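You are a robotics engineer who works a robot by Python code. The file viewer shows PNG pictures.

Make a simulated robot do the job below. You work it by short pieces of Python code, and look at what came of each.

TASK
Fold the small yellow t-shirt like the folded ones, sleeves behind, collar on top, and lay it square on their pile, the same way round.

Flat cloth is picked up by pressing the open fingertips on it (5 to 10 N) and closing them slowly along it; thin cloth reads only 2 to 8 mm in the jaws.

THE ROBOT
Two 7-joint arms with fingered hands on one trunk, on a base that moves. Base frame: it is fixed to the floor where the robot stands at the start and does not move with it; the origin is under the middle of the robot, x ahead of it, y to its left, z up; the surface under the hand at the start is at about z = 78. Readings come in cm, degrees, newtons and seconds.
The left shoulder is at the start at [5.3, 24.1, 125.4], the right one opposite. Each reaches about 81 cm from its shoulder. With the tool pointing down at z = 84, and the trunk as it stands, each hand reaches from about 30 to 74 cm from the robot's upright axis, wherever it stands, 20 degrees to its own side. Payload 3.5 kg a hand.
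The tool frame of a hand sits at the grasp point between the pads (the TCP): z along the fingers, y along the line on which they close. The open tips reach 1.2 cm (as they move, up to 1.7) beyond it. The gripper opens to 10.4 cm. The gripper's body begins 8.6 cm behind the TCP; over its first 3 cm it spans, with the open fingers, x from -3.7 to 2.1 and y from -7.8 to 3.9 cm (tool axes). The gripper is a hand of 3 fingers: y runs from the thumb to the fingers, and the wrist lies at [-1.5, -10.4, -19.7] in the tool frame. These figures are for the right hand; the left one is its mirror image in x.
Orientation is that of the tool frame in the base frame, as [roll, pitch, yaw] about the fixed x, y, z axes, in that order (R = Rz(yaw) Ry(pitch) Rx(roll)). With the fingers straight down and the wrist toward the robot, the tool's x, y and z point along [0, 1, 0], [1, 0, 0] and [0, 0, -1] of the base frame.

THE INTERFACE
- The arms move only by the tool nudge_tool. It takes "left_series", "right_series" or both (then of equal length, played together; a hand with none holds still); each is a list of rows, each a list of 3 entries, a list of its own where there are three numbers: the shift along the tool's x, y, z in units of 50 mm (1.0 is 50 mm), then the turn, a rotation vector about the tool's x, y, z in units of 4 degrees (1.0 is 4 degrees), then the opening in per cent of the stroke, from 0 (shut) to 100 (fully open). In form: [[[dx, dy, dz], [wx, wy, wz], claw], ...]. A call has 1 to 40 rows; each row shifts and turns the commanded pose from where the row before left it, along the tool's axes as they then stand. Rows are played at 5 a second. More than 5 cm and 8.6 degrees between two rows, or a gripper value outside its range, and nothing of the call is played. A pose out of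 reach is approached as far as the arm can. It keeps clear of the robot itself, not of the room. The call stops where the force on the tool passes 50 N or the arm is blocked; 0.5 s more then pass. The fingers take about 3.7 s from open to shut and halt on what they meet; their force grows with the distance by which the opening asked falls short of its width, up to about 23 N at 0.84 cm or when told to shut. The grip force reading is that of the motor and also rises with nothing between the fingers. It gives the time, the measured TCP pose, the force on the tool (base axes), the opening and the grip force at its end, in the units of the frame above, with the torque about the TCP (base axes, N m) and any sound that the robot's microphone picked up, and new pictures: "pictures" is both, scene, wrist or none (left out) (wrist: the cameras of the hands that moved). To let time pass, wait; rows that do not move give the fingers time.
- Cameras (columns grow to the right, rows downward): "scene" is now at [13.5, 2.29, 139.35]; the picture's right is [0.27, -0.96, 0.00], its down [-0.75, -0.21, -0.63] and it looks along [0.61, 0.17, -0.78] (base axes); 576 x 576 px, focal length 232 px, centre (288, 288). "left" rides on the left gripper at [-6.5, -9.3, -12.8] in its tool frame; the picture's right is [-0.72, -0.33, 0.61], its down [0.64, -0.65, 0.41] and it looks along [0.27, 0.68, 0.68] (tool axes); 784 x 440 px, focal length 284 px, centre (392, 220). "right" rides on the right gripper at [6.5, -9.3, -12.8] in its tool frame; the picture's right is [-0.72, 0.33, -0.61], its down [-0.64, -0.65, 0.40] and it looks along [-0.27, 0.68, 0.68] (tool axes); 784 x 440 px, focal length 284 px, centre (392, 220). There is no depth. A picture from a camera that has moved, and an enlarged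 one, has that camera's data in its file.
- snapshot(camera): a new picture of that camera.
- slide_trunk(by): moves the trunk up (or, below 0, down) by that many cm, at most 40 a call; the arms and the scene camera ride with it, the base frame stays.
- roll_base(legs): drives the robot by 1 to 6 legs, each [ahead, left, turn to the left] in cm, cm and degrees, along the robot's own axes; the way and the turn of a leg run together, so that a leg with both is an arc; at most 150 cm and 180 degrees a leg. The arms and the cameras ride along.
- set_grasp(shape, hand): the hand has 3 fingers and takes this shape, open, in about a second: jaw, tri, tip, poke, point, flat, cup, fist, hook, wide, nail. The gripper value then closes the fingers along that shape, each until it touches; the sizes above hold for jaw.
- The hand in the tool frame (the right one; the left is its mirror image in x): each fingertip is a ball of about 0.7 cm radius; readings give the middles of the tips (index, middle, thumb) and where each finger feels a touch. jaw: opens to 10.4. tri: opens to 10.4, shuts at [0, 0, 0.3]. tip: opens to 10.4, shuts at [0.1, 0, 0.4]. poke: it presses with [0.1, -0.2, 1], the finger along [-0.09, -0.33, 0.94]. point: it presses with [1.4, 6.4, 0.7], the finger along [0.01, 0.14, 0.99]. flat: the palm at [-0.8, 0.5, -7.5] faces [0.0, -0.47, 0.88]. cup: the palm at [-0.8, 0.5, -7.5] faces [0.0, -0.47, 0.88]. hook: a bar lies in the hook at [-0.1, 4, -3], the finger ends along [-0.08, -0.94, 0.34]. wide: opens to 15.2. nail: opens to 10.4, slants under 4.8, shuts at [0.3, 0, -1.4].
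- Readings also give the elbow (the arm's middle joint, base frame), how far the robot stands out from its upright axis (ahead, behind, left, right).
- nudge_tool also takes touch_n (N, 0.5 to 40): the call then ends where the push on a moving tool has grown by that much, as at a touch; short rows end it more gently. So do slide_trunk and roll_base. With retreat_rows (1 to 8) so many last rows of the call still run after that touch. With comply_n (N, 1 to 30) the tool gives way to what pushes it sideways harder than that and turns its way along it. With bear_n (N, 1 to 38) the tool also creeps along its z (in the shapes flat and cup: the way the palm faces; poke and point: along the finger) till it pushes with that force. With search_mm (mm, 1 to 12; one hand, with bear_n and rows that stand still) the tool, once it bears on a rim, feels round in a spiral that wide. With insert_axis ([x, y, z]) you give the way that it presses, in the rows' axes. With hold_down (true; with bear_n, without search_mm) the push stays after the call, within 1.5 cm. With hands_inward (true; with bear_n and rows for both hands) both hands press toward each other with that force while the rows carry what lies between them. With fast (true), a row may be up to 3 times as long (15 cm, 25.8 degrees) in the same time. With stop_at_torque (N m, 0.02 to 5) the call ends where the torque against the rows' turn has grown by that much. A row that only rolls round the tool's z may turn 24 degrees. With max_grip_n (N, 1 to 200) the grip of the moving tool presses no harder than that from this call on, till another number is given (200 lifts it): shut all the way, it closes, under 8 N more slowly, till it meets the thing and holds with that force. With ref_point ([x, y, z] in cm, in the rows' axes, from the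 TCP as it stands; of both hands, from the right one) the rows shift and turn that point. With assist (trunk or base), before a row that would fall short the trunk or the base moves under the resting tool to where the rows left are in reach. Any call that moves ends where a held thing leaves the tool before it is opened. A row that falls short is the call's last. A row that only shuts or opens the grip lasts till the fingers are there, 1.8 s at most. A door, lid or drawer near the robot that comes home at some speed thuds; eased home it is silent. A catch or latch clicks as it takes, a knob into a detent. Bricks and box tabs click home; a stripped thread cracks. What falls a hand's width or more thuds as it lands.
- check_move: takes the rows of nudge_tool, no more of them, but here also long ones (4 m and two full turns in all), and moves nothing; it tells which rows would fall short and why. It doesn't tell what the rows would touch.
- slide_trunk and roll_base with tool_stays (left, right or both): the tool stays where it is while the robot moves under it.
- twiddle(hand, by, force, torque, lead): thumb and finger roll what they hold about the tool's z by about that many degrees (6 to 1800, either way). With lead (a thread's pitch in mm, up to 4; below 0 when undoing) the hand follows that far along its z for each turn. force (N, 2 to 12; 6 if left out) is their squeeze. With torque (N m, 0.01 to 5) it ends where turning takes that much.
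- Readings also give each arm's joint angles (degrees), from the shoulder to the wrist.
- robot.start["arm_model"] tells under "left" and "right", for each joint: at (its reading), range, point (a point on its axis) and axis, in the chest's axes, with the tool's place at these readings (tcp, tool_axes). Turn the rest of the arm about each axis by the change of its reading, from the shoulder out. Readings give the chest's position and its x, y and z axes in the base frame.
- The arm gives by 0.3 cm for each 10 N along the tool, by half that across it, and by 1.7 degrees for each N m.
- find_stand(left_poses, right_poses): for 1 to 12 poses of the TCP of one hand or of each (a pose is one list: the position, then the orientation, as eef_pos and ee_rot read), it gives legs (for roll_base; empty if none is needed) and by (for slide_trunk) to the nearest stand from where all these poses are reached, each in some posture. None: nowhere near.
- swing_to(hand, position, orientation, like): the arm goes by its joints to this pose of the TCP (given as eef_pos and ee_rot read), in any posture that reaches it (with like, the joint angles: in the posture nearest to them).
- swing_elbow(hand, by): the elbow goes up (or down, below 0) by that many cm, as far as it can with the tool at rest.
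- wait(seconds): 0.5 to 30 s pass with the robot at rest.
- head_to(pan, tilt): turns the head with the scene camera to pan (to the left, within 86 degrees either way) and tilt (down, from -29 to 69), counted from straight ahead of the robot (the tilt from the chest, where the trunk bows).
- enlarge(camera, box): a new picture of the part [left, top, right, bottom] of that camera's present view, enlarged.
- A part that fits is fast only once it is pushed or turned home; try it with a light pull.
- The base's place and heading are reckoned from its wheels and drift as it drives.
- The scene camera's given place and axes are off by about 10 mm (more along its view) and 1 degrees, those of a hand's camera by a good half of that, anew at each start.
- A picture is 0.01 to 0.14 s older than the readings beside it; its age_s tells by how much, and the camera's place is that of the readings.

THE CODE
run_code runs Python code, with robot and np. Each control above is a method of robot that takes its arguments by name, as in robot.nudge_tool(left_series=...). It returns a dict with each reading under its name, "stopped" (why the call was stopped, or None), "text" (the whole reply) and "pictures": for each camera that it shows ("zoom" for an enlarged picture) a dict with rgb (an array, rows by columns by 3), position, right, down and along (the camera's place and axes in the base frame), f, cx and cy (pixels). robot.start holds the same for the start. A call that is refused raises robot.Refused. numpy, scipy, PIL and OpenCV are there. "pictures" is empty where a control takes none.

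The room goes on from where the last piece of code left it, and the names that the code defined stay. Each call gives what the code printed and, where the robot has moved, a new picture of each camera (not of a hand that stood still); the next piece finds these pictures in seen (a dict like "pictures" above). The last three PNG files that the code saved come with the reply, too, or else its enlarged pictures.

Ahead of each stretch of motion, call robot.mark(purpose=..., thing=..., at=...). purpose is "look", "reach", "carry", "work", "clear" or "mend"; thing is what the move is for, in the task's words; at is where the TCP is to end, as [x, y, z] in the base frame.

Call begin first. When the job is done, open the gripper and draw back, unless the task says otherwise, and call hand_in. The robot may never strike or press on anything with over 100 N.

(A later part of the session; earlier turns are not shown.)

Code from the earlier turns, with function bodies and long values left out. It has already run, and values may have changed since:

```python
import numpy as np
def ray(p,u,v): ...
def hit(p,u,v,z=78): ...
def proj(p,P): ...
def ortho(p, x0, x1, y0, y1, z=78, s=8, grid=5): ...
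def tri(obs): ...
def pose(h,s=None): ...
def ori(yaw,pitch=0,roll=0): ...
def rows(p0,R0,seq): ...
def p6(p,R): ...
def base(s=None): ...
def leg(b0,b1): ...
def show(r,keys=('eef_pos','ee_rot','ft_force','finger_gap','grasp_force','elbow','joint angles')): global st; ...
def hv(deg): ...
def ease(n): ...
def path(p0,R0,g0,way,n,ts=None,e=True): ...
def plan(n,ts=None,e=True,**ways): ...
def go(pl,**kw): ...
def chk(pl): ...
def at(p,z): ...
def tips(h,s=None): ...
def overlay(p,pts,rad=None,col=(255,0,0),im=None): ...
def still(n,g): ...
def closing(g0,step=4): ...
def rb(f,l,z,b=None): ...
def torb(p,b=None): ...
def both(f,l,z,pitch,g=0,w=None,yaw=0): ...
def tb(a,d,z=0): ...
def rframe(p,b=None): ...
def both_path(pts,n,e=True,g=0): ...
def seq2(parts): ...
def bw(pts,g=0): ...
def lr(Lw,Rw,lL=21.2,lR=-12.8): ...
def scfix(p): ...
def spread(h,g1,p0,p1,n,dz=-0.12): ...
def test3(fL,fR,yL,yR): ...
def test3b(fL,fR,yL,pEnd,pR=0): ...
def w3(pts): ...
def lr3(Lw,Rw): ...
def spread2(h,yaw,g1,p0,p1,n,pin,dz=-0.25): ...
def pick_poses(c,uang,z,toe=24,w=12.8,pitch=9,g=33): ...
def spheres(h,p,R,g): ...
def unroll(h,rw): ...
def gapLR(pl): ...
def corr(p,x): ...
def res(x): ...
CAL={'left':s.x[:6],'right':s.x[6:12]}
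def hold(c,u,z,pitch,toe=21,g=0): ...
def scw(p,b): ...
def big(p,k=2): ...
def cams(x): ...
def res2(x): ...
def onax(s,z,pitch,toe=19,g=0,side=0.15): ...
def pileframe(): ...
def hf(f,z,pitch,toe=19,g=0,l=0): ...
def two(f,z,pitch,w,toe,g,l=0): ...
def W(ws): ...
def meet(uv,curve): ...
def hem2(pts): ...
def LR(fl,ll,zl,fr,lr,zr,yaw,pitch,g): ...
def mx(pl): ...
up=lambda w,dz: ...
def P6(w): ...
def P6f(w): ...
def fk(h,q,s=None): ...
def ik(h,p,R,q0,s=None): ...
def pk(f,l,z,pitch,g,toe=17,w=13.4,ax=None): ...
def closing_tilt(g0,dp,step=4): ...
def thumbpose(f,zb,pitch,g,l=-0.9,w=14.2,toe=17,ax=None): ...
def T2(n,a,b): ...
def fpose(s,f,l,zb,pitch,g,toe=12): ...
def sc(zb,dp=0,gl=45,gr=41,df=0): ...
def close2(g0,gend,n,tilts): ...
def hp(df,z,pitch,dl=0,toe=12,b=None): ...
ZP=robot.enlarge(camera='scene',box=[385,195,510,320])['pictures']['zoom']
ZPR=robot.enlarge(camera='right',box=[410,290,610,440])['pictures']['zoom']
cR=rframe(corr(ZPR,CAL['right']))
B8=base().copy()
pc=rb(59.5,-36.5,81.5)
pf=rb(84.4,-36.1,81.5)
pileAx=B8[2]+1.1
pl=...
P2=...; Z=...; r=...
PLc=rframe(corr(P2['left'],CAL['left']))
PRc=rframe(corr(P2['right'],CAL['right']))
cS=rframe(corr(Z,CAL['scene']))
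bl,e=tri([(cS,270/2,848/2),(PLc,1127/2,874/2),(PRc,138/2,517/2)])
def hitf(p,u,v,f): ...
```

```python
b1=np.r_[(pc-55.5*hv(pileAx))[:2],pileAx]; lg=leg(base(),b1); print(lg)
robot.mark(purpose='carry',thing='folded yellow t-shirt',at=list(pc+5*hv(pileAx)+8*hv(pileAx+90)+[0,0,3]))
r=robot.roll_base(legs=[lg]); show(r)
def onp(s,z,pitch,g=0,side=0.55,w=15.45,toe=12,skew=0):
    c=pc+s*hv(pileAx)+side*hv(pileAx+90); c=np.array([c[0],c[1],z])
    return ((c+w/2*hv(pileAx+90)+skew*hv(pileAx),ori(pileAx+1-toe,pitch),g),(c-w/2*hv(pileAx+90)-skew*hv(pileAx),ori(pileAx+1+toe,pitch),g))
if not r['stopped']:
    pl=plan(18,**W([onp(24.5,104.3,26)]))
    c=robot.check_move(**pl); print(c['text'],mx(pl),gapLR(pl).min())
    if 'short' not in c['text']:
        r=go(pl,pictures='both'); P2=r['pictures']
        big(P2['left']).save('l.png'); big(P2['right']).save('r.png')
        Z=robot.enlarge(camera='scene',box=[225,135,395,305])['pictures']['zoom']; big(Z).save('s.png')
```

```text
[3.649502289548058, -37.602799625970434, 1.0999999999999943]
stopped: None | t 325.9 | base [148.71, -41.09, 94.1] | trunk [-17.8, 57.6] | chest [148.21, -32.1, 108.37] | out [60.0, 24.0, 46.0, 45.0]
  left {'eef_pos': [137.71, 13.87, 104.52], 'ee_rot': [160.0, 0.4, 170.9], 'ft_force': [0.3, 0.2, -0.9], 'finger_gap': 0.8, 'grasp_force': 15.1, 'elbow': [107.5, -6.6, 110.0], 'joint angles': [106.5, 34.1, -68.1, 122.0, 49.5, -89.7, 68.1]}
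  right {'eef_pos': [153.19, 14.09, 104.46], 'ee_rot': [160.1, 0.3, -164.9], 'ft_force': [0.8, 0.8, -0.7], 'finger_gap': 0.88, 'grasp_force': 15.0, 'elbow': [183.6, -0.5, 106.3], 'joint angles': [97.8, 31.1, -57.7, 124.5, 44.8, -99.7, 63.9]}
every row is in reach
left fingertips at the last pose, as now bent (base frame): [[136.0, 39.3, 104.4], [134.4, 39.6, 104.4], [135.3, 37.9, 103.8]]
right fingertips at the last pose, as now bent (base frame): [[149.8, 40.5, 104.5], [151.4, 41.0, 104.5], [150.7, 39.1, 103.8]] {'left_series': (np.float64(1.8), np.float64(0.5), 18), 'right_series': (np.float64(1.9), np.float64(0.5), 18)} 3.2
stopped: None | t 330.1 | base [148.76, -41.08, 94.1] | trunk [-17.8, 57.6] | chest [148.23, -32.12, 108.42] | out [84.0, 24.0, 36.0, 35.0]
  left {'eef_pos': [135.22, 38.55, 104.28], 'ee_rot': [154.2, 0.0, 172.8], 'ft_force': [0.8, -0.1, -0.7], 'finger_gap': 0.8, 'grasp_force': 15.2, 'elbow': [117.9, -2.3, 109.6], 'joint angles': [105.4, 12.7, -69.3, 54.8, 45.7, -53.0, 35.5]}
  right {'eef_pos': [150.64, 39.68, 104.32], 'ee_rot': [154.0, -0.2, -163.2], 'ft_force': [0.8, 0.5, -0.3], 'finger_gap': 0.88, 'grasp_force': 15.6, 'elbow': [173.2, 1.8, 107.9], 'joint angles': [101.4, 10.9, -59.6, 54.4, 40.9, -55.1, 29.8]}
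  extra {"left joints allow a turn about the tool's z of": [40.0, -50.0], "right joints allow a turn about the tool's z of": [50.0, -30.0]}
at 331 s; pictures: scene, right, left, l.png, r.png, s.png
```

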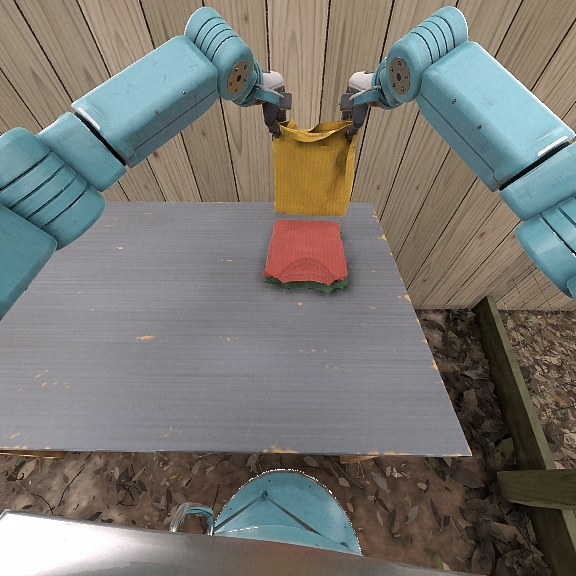

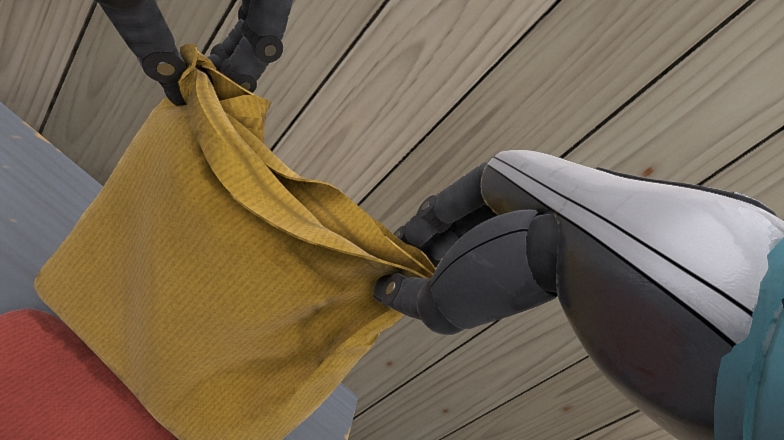

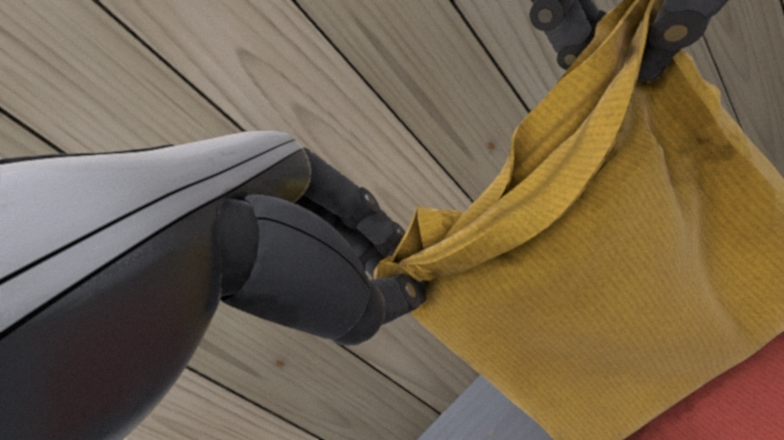

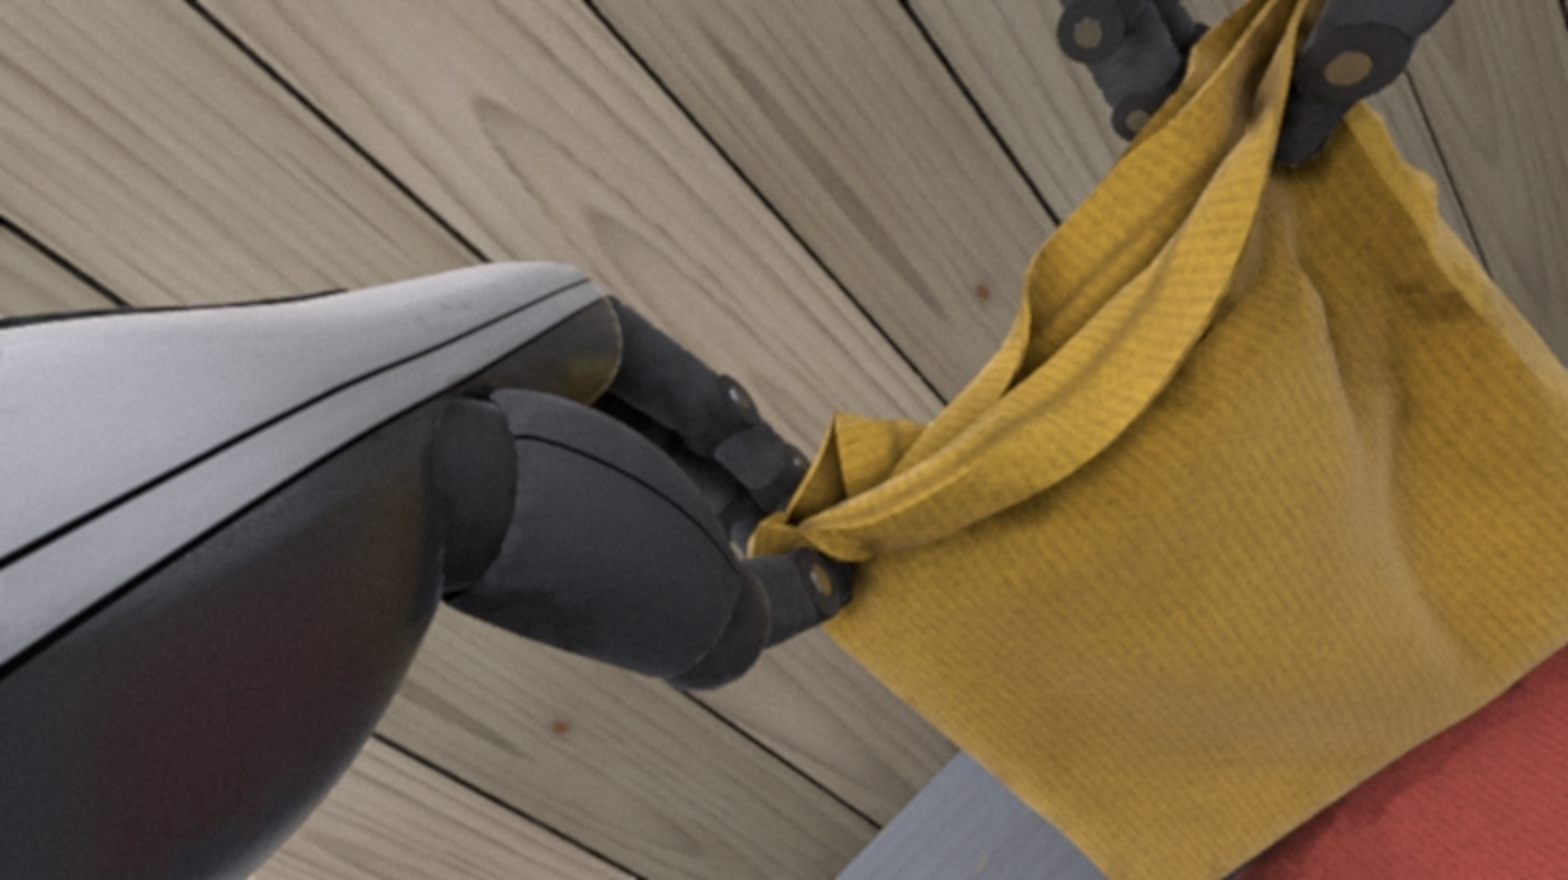

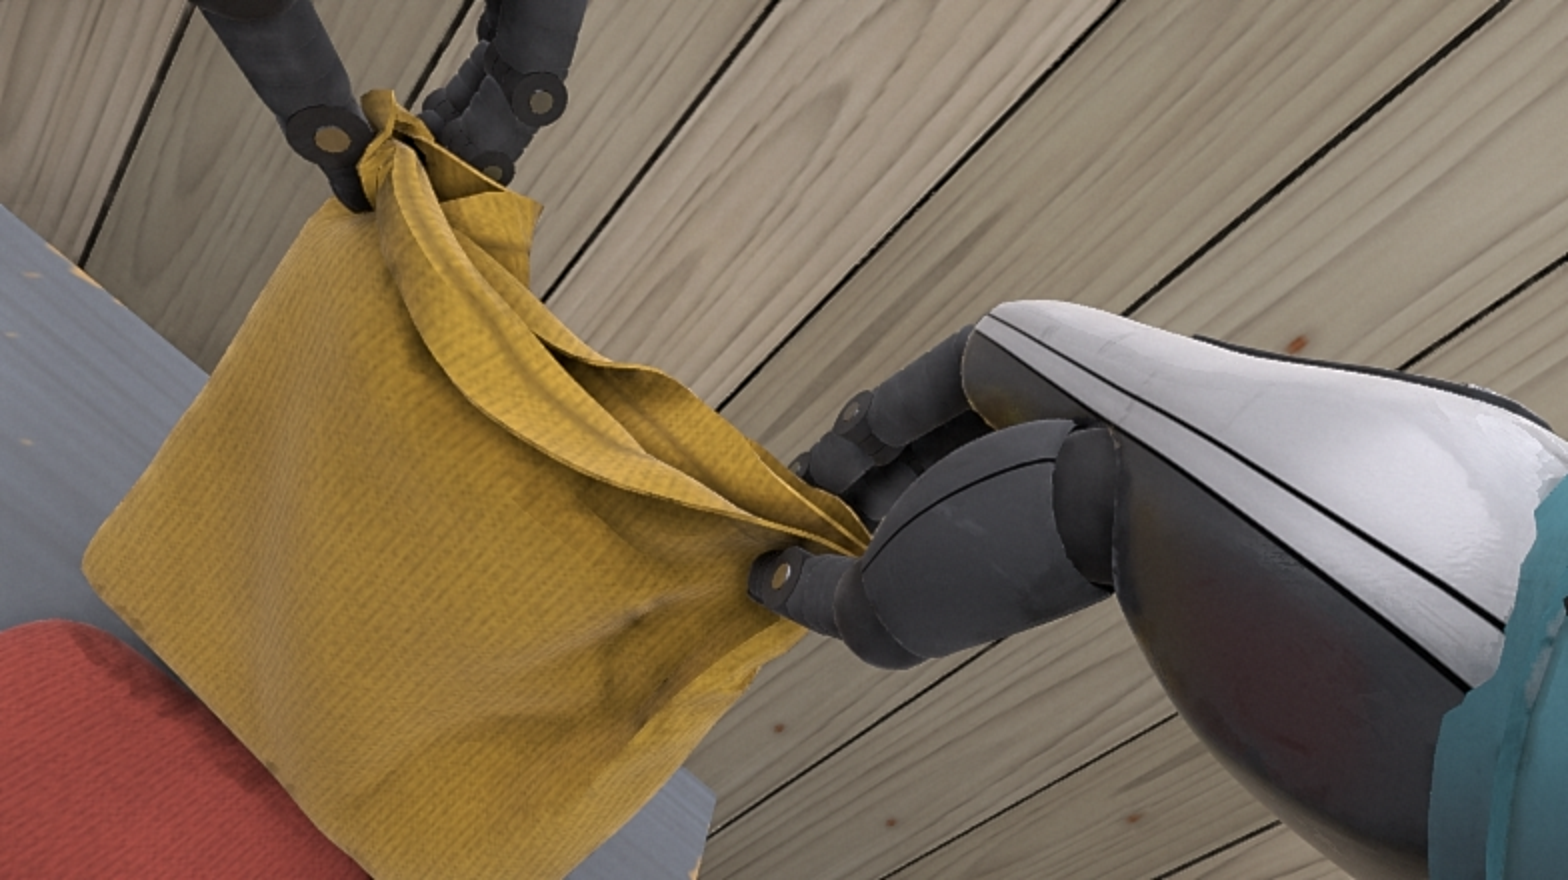

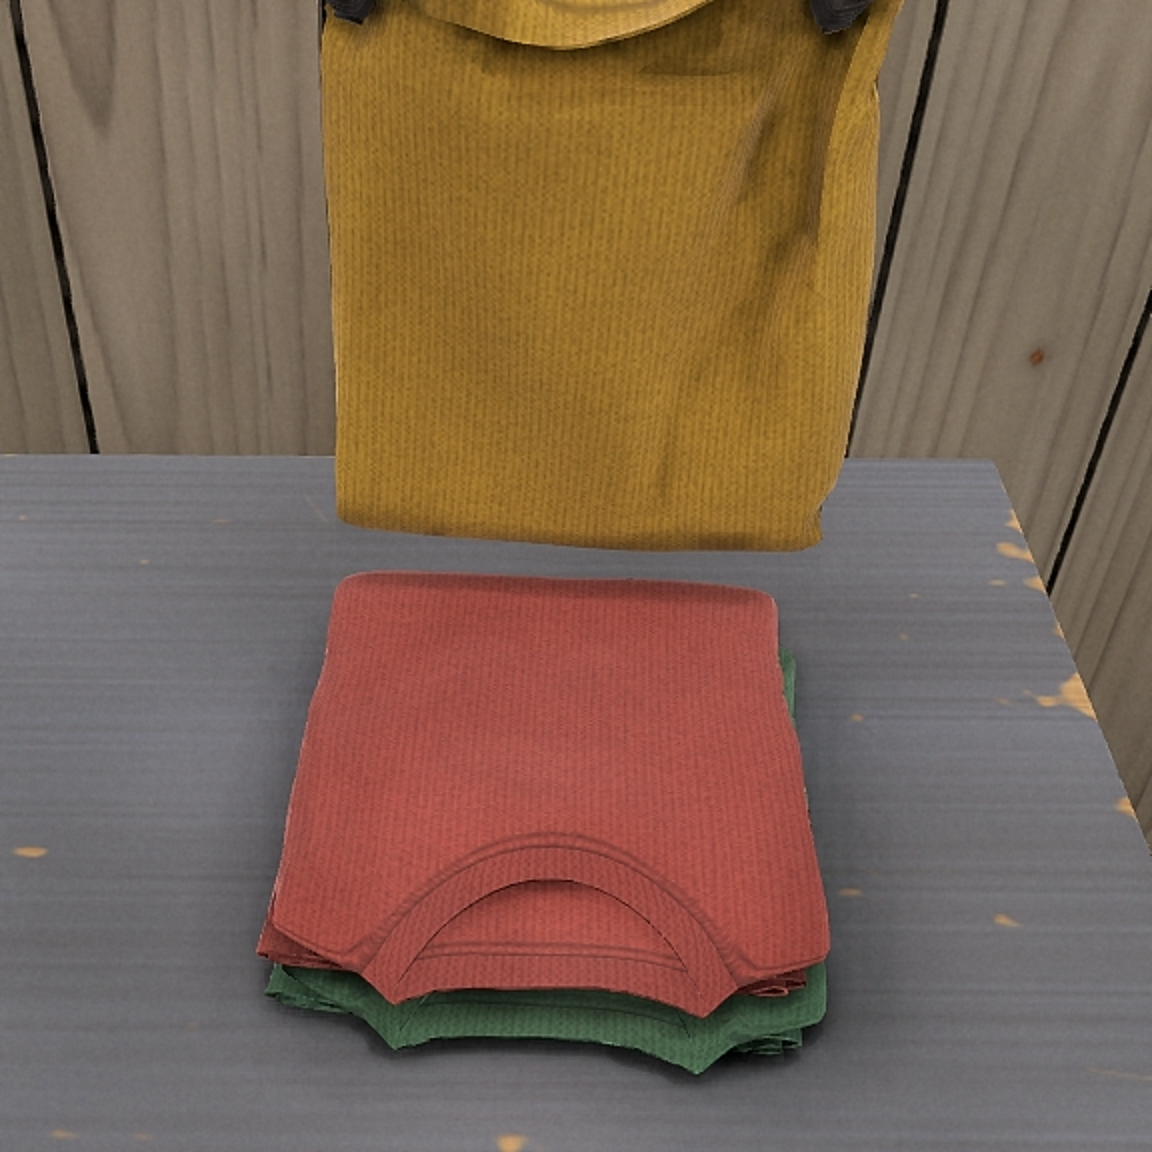

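```python
cS=rframe(corr(Z,CAL['scene'])); PRc=rframe(corr(P2['right'],CAL['right']))
for n,u,v,z in (('tipL',397,1005,81),('tipR',705,1018,81),('shL',274,926,81.35),('shR',827,955,81.3),('hemL',258,952,80.15),('farL',340,582,81.1),('farR',775,600,81),('farmid',560,579,81.4),('midL',305,740,81),('midR',797,750,81),('gtipL',395,1049,79),('gtipR',696,1073,79)):
    print(n,hit(cS,u/2,v/2,z))
print('model',torb(pc),torb(pf),pileAx-base()[2])
print('BL',tri([(cS,338/2,513/2),(PRc,82/2,566/2)]))
for f in (78.5,79.5): print(f,hitf(cS,338/2,513/2,f),hitf(cS,821/2,540/2,f),hitf(cS,600/2,548/2,f),hitf(cS,862/2,350/2,f),hitf(cS,330/2,280/2,f))
print([torb(pose(h)[0]) for h in('left','right')])
PILE0=ortho(cS,50,86,-16,16,z=81.2,s=24); PILE0.save('o.png'); Z0=Z
```

```text
tipL [55.76  4.42 81.  ]
tipR [56.07 -6.08 81.  ]
shL [58.77  9.12 81.35]
shR [ 59.06 -10.32  81.3 ]
hemL [58.56  9.77 80.15]
farL [79.88  9.46 81.1 ]
farR [80.21 -9.58 81.  ]
farmid [80.44 -0.2  81.4 ]
midL [69.3   9.52 81.  ]
midR [70.29 -9.97 81.  ]
gtipL [55.43  4.5  79.  ]
gtipR [55.25 -6.01 79.  ]
model [55.9  -0.43 81.5 ] [80.81 -0.55 81.5 ] -0.09999999999999432
BL (array([78.91,  9.26, 85.17]), [0.05498410391392128, 0.05498410391392671])
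78.5 [78.5   9.14 85.4 ] [ 78.5  -10.69  85.15] [78.5  -1.77 84.31] [ 78.5  -10.72  93.12] [78.5   8.94 95.01]
79.5 [79.5   9.31 84.76] [ 79.5  -10.87  84.51] [79.5  -1.8  83.65] [ 79.5  -10.9   92.62] [79.5   9.1  94.54]
[array([ 80.39,   7.81, 104.28]), array([ 80.42,  -7.65, 104.32])]
at 331 s; pictures: o.png
```

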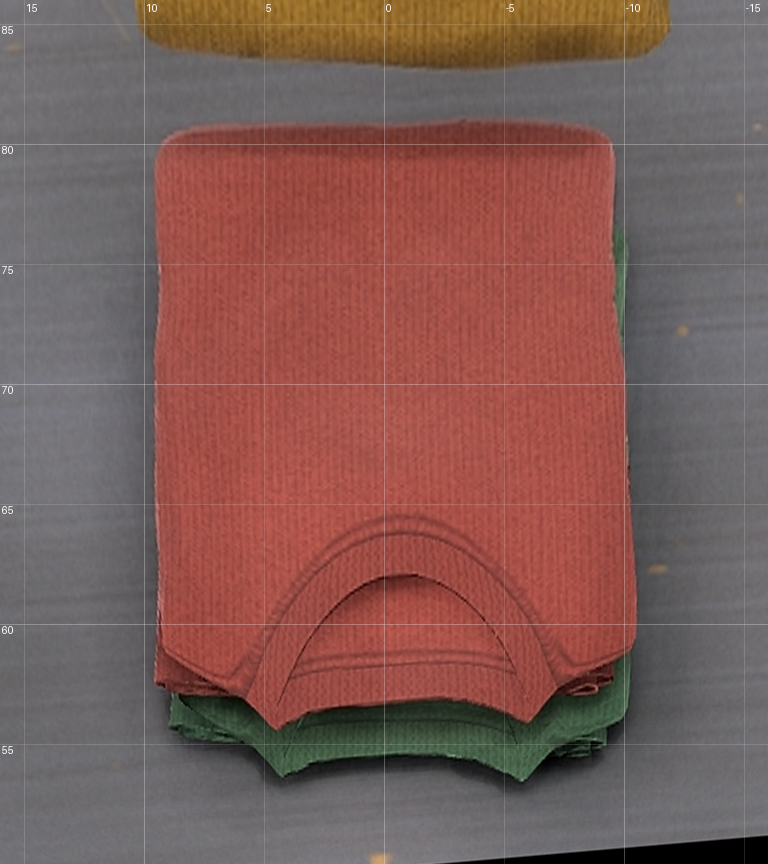

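```python
B9=base().copy(); pc=rb(55.9,-0.35,81.5); pileAx=B9[2]+0.6
def onq(f,z,pitch,l,g=0): 
    s=f-55.9; return onp(s,z,pitch,g=g,side=l-(-0.35+0.0105*s))
pl=seq2([(8,W([onq(81.3,102.1,26,0.75)])),
         (24,W([onq(77.7,100.8,25,0.65),onq(72.7,98.6,23,0.5),onq(67.5,94.6,20,0.3),onq(63.2,90,17,0.1),onq(61.0,85.6,15,0)]),[0,.14,.33,.56,.8,1])])
c=robot.check_move(**pl); print(c['text'],mx(pl),gapLR(pl).min())
if 'short' not in c['text']:
    r=go(pl,pictures='both'); P2=r['pictures']
    big(P2['left']).save('l.png'); big(P2['right']).save('r.png')
    Z=robot.enlarge(camera='scene',box=[240,180,375,315])['pictures']['zoom']; big(Z).save('s.png')
```

```text
every row is in reach
left fingertips at the last pose, as now bent (base frame): [[137.6, 20.0, 85.5], [135.9, 20.3, 85.5], [136.8, 18.5, 85.3]]
right fingertips at the last pose, as now bent (base frame): [[151.3, 21.2, 85.5], [152.9, 21.7, 85.5], [152.3, 19.8, 85.2]] {'left_series': (np.float64(1.6), np.float64(0.7), 32), 'right_series': (np.float64(1.6), np.float64(0.7), 32)} 2.7
stopped: None | t 337.9 | base [148.76, -41.08, 94.1] | trunk [-17.8, 57.6] | chest [148.24, -32.1, 108.38] | out [66.0, 24.0, 44.0, 45.0]
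  left {'eef_pos': [136.83, 19.25, 85.58], 'ee_rot': [164.9, -0.2, 174.0], 'ft_force': [0.9, 0.3, 0.5], 'finger_gap': 0.8, 'grasp_force': 14.4, 'elbow': [108.4, -7.3, 99.7], 'joint angles': [85.4, 32.6, -78.9, 110.3, 27.3, -74.8, 69.3]}
  right {'eef_pos': [152.2, 20.42, 85.55], 'ee_rot': [165.0, 0.0, -162.3], 'ft_force': [0.6, 1.7, 0.3], 'finger_gap': 0.88, 'grasp_force': 15.5, 'elbow': [184.0, -3.1, 96.4], 'joint angles': [76.7, 32.0, -68.1, 110.2, 26.3, -74.6, 58.6]}
  extra {"left joints allow a turn about the tool's z of": [200.0, -120.0], "right joints allow a turn about the tool's z of": [60.0, -200.0]}
at 338 s; pictures: scene, right, left, l.png, r.png, s.png
```

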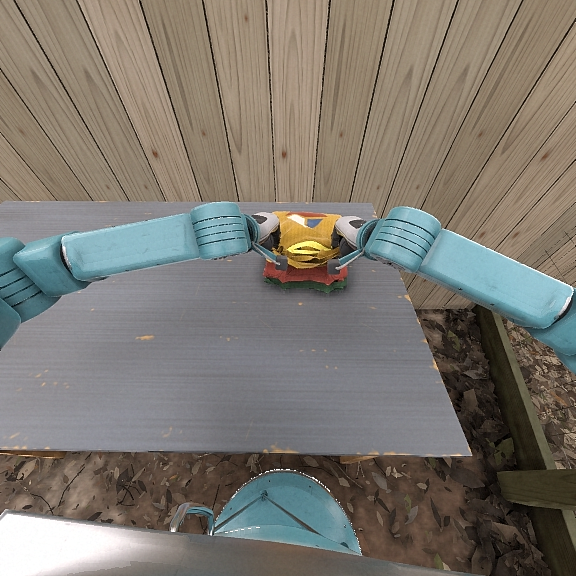

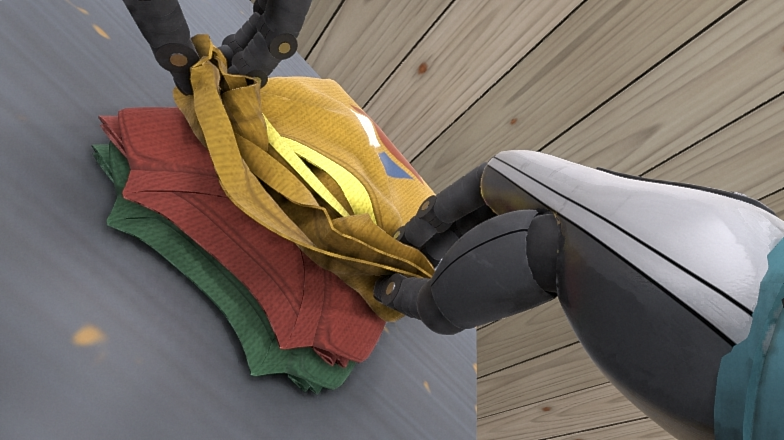

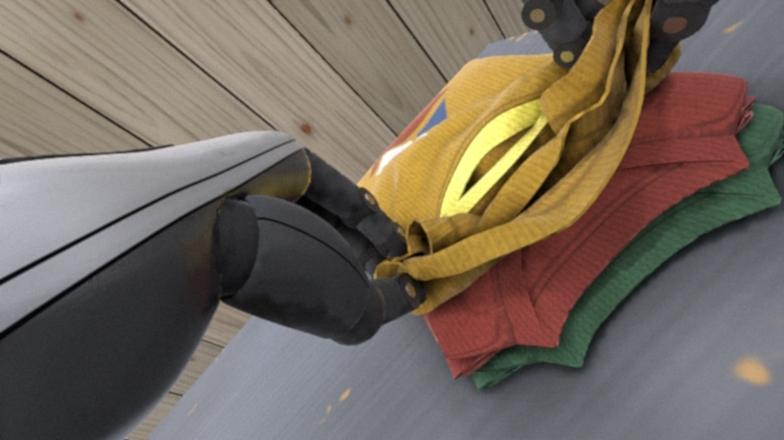

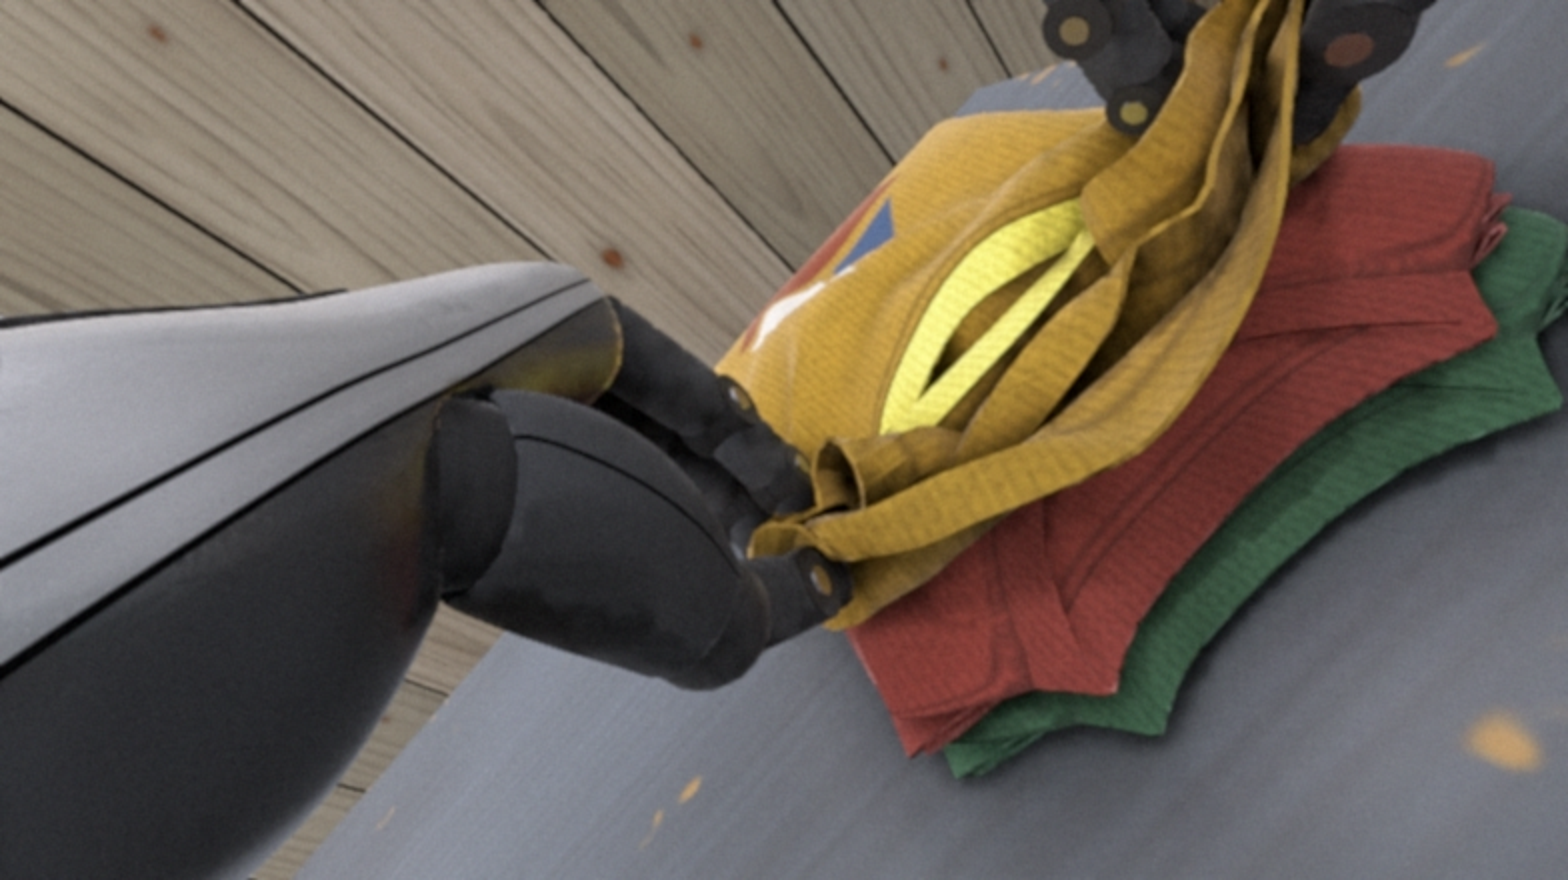

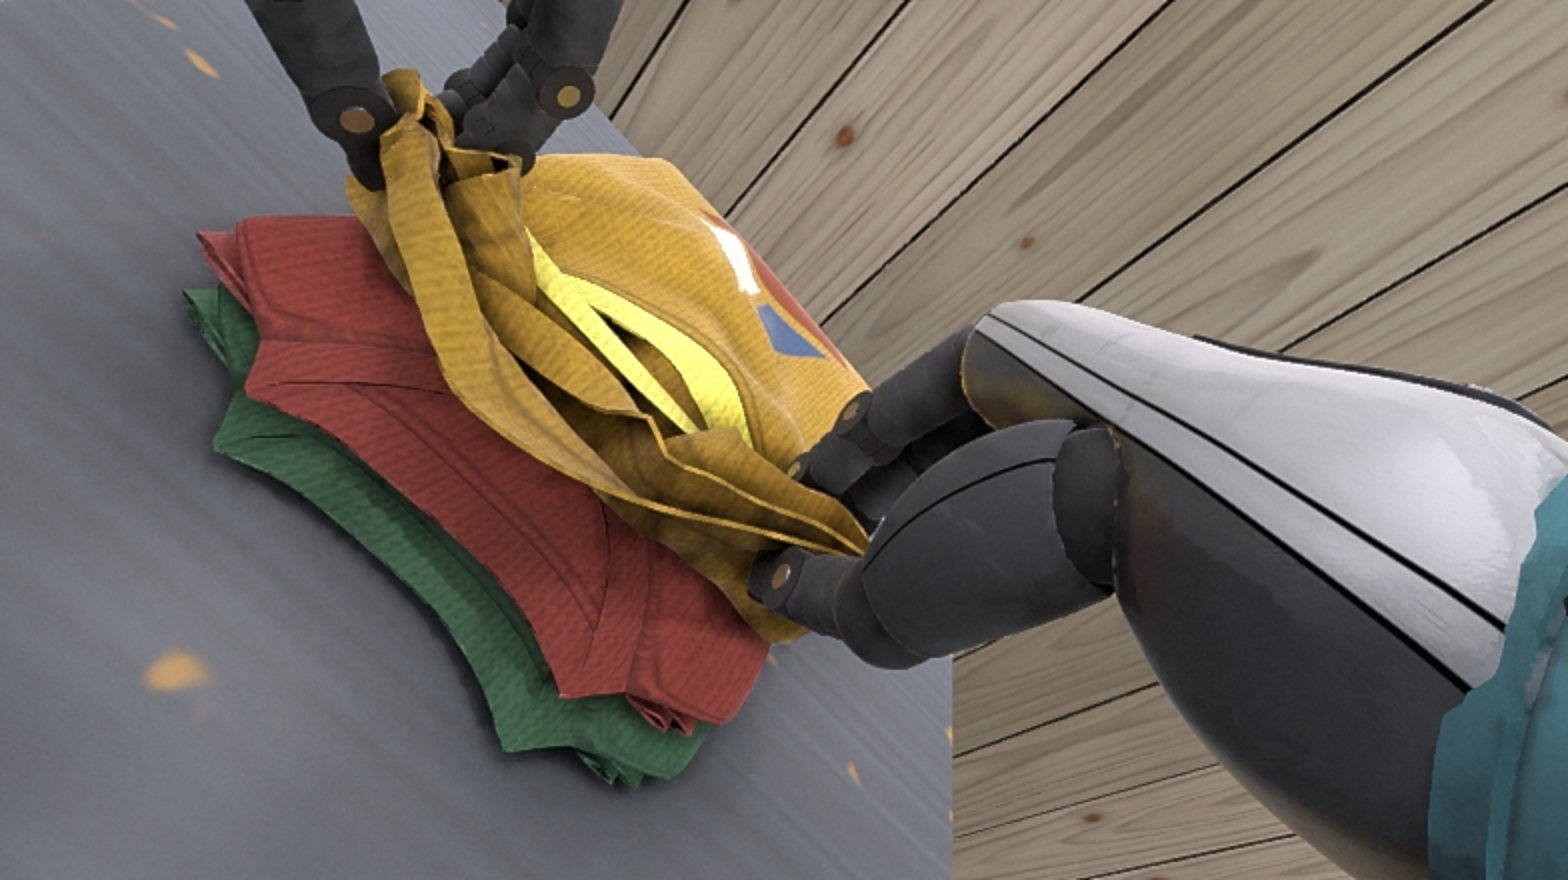

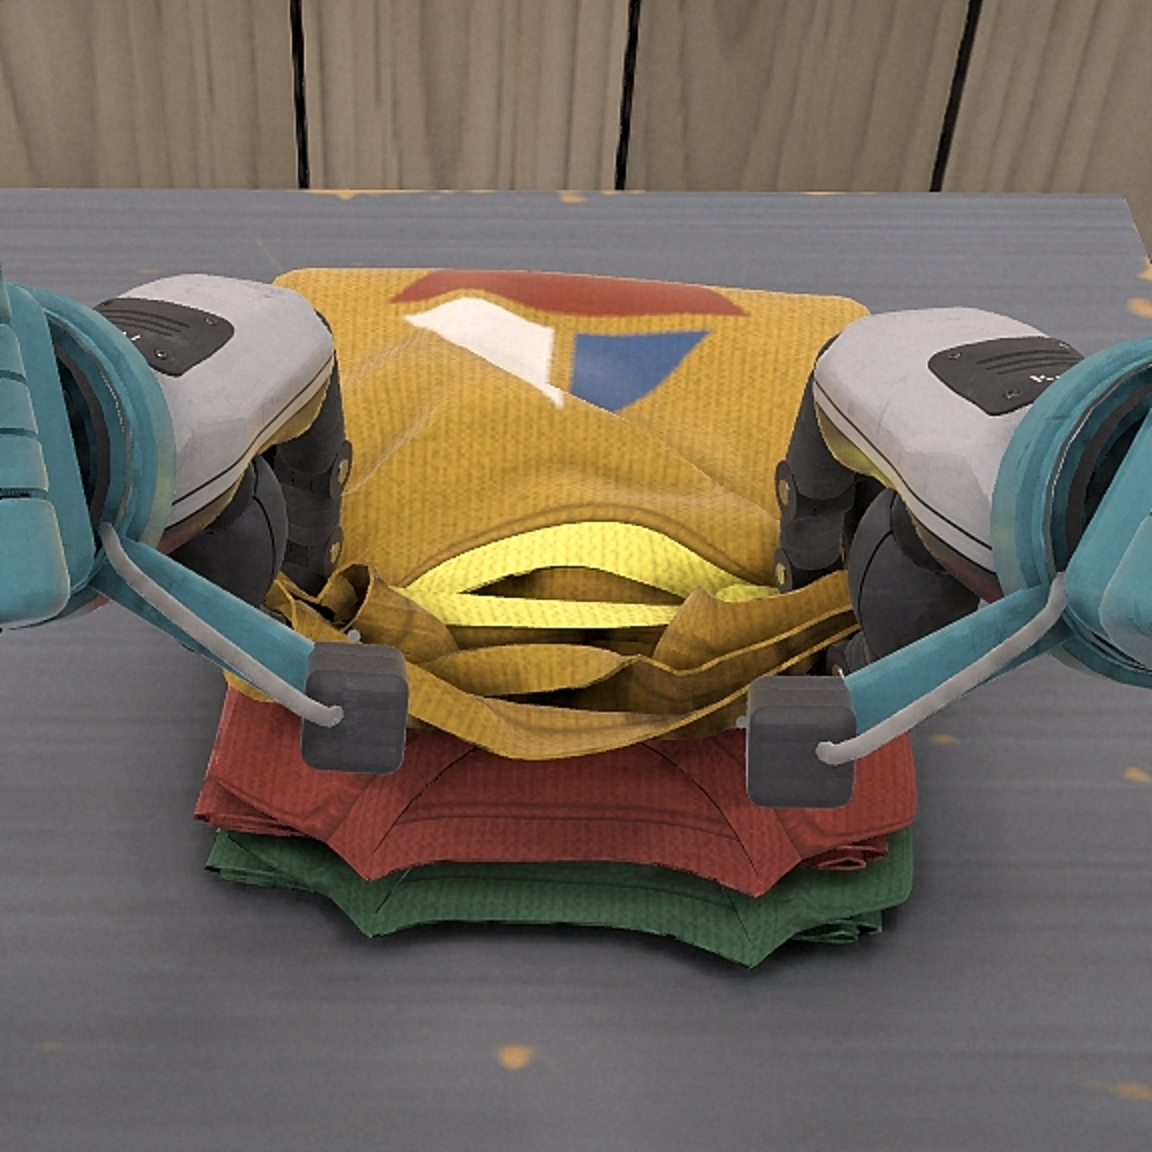

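```python
Z=robot.enlarge(camera='scene',box=[240,180,375,315])['pictures']['zoom']
PL=robot.snapshot(camera='left')['pictures']['left']; PR=robot.snapshot(camera='right')['pictures']['right']
cS=rframe(corr(Z,CAL['scene'])); PLc=rframe(corr(PL,CAL['left'])); PRc=rframe(corr(PR,CAL['right']))
def T3(n,s=None,l=None,r=None):
    o=[(c,p[0]/2,p[1]/2) for c,p in ((cS,s),(PLc,l),(PRc,r)) if p]; print(n,tri(o))
T3('far L',s=(285,272),r=(660,159)); T3('far R',s=(858,301),l=(942,121))
T3('blue R tip',s=(710,331),l=(890,200),r=(828,358)); T3('blue L',s=(576,335),l=(835,272),r=(768,305))
T3('neck inner L',s=(447,594),l=(920,397),r=(588,305))
T3('red tipL',s=(369,880),l=(1116,693),r=(245,395)); T3('red tipR',s=(759,896),l=(1497,333),r=(559,697))
for z in (83,83.5,84): print(z,hit(cS,560/2,274/2,z),hit(cS,285/2,272/2,z),hit(cS,858/2,301/2,z))
print([torb(pose(h)[0]) for h in('left','right')],[[torb(t) for t in tips(h)] for h in ('left','right')])
big(robot.enlarge(camera='left',box=[360,20,700,330])['pictures']['zoom']).save('l.png')
big(robot.enlarge(camera='right',box=[150,30,470,340])['pictures']['zoom']).save('r.png')
```

```text
far L (array([78.19,  9.71, 84.94]), [0.25891869800559586, 0.2589186980055853])
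far R (array([77.73, -9.11, 85.31]), [0.046482048035617944, 0.04648204803562832])
blue R tip (array([75.87, -4.33, 85.21]), [0.04673973833280681, 0.023109394790064852, 0.05869868798347564])
blue L (array([75.89, -0.17, 84.76]), [0.08623549503070002, 0.08850371892421292, 0.11443023529775459])
neck inner L (array([63.39,  2.54, 84.79]), [0.46106306058894236, 0.3285416068095659, 0.19552352544340684])
red tipL (array([55.78,  4.45, 81.03]), [0.04571053620560339, 0.14858954615891218, 0.1345560123239358])
red tipR (array([56.08, -6.  , 81.07]), [0.05109907452675923, 0.1631583444295045, 0.16600417106463897])
83 [82.21  0.55 83.  ] [81.58 10.1  83.  ] [81.38 -9.65 83.  ]
83.5 [81.42  0.54 83.5 ] [80.8   9.97 83.5 ] [80.61 -9.53 83.5 ]
84 [80.64  0.53 84.  ] [80.03  9.83 84.  ] [79.83 -9.41 84.  ]
[array([61.03,  7.59, 85.58]), array([61.1 , -7.83, 85.55])] [[array([61.75,  6.68, 85.51]), array([62.14,  8.4 , 85.5 ]), array([60.28,  7.61, 85.18])], [array([61.94, -7.02, 85.43]), array([62.33, -8.64, 85.52]), array([60.35, -7.86, 85.16])]]
at 338 s; pictures: l.png, r.png
```

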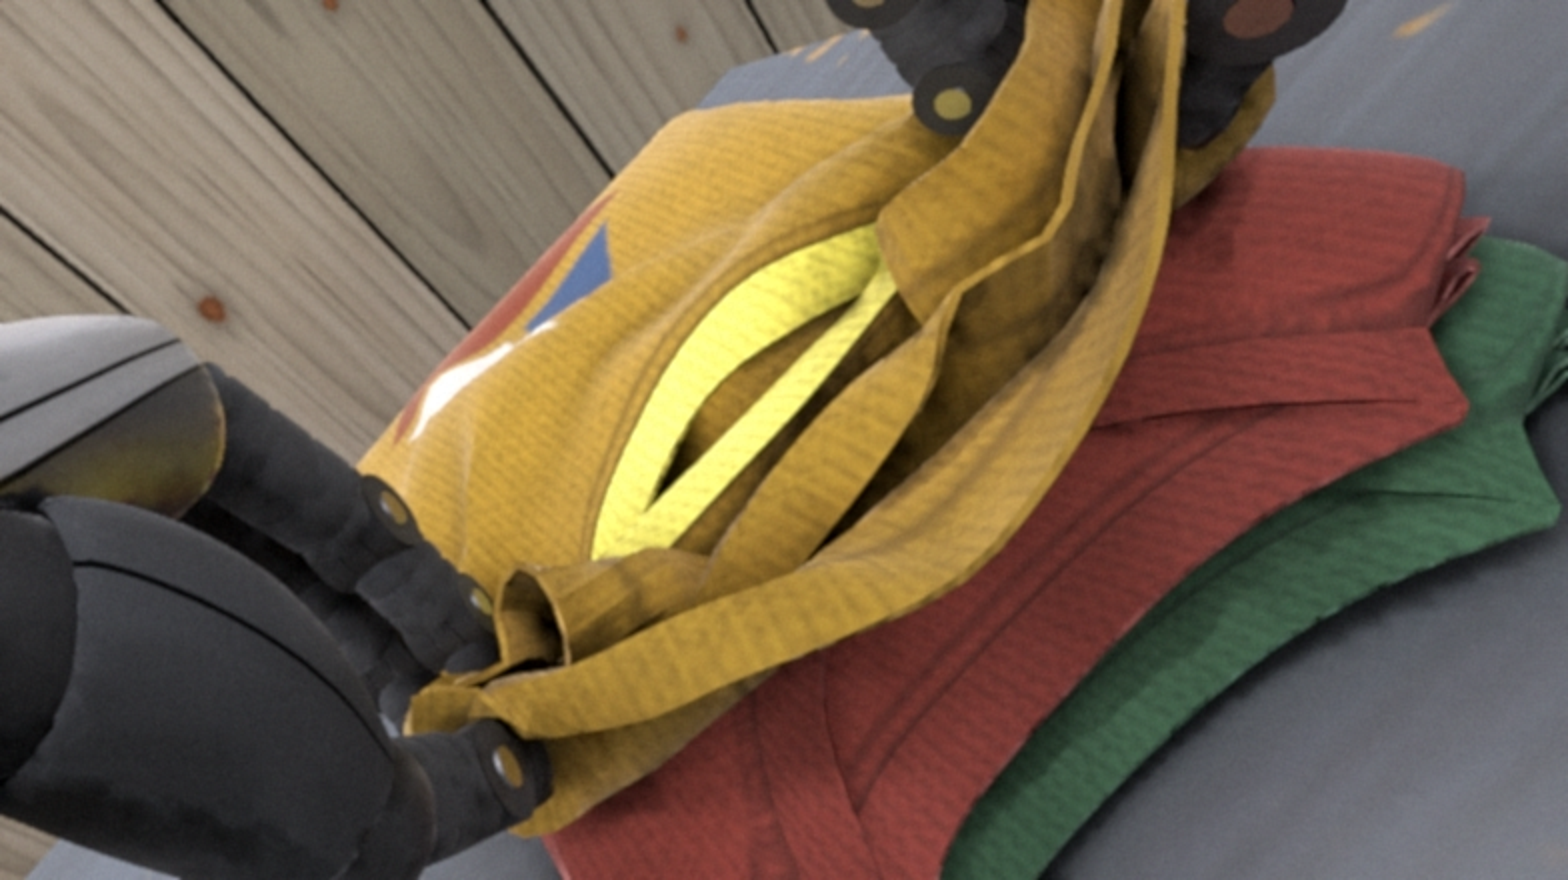

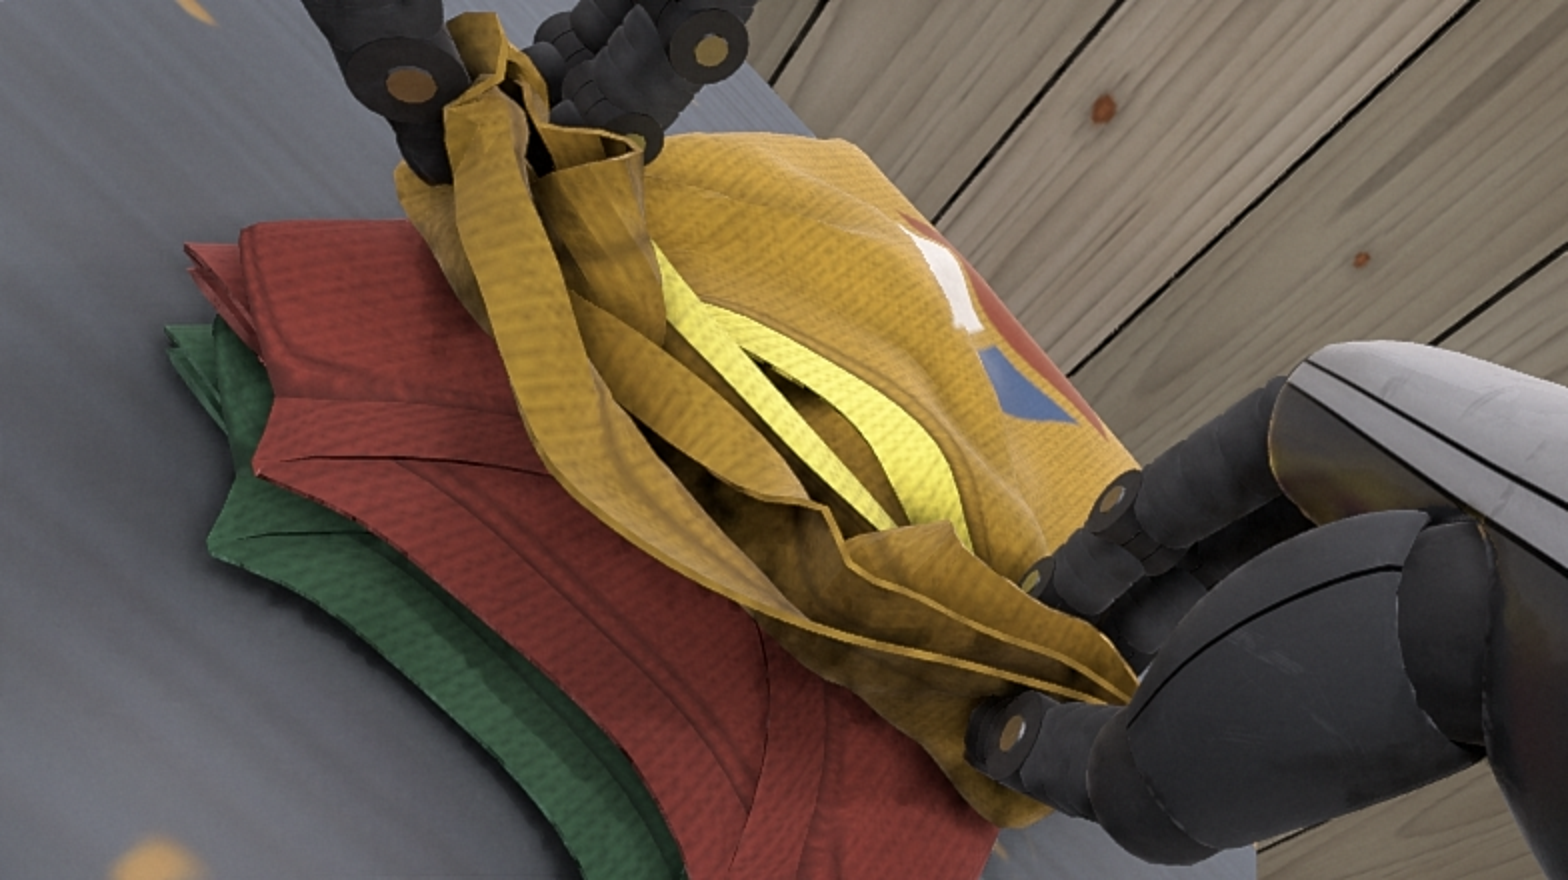

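```python
AX=pileAx+1
def fp2(f,zb,pitch,g,ll=7.5,lr=-7.8): return (fpose(1,f,ll,zb,pitch,g),fpose(-1,f+0.1,lr,zb,pitch,g))
pl=seq2([(4,W([onq(60.6,84.9,11,-0.1)])),(8,W([fp2(61.3,83.6,-7,44)])),
         (12,W([fp2(59,83.15,-10,44,7.4,-7.7),fp2(56.8,82.85,-11,44,7.3,-7.6)])),(7,W([fp2(55.6,88,-4,44,8.3,-8.6)]))])
c=robot.check_move(**pl); print(c['text'],mx(pl),gapLR(pl).min())
if 'short' not in c['text']:
    robot.mark(purpose='carry',thing='folded yellow t-shirt',at=list(fp2(56.8,82.85,-11,44)[0][0]))
    r=go(pl,pictures='both'); P2=r['pictures']
    big(P2['left']).save('l.png'); big(P2['right']).save('r.png')
    Z=robot.enlarge(camera='scene',box=[240,180,375,315])['pictures']['zoom']; big(Z).save('s.png')
```

```text
every row is in reach
left fingertips at the last pose, as now bent (base frame): [[137.2, 11.5, 88.9], [135.5, 11.8, 88.9], [136.4, 10.0, 89.1]]
right fingertips at the last pose, as now bent (base frame): [[153.1, 13.0, 88.9], [154.8, 13.5, 88.9], [154.1, 11.5, 89.1]] {'left_series': (np.float64(1.0), np.float64(2.9), 31), 'right_series': (np.float64(1.0), np.float64(2.9), 31)} 0.4
stopped: None | t 344.8 | base [148.76, -41.08, 94.1] | trunk [-17.8, 57.6] | chest [148.23, -32.07, 108.3] | out [60.0, 24.0, 45.0, 45.0]
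  left {'eef_pos': [136.41, 10.83, 89.34], 'ee_rot': [-176.2, 0.0, 173.6], 'ft_force': [0.7, 0.1, 0.2], 'finger_gap': 4.51, 'grasp_force': 0.1, 'elbow': [107.9, -6.6, 103.6], 'joint angles': [93.5, 33.4, -74.0, 117.1, 55.2, -91.0, 67.5]}
  right {'eef_pos': [154.05, 12.26, 89.3], 'ee_rot': [-175.8, 0.4, -162.0], 'ft_force': [-0.2, 0.2, -0.8], 'finger_gap': 4.55, 'grasp_force': 0.1, 'elbow': [183.7, -1.6, 100.0], 'joint angles': [84.8, 31.4, -63.4, 116.4, 51.7, -96.0, 58.2]}
  extra {"left joints allow a turn about the tool's z of": [200.0, -140.0], "right joints allow a turn about the tool's z of": [150.0, -200.0]}
at 345 s; pictures: scene, right, left, l.png, r.png, s.png
```

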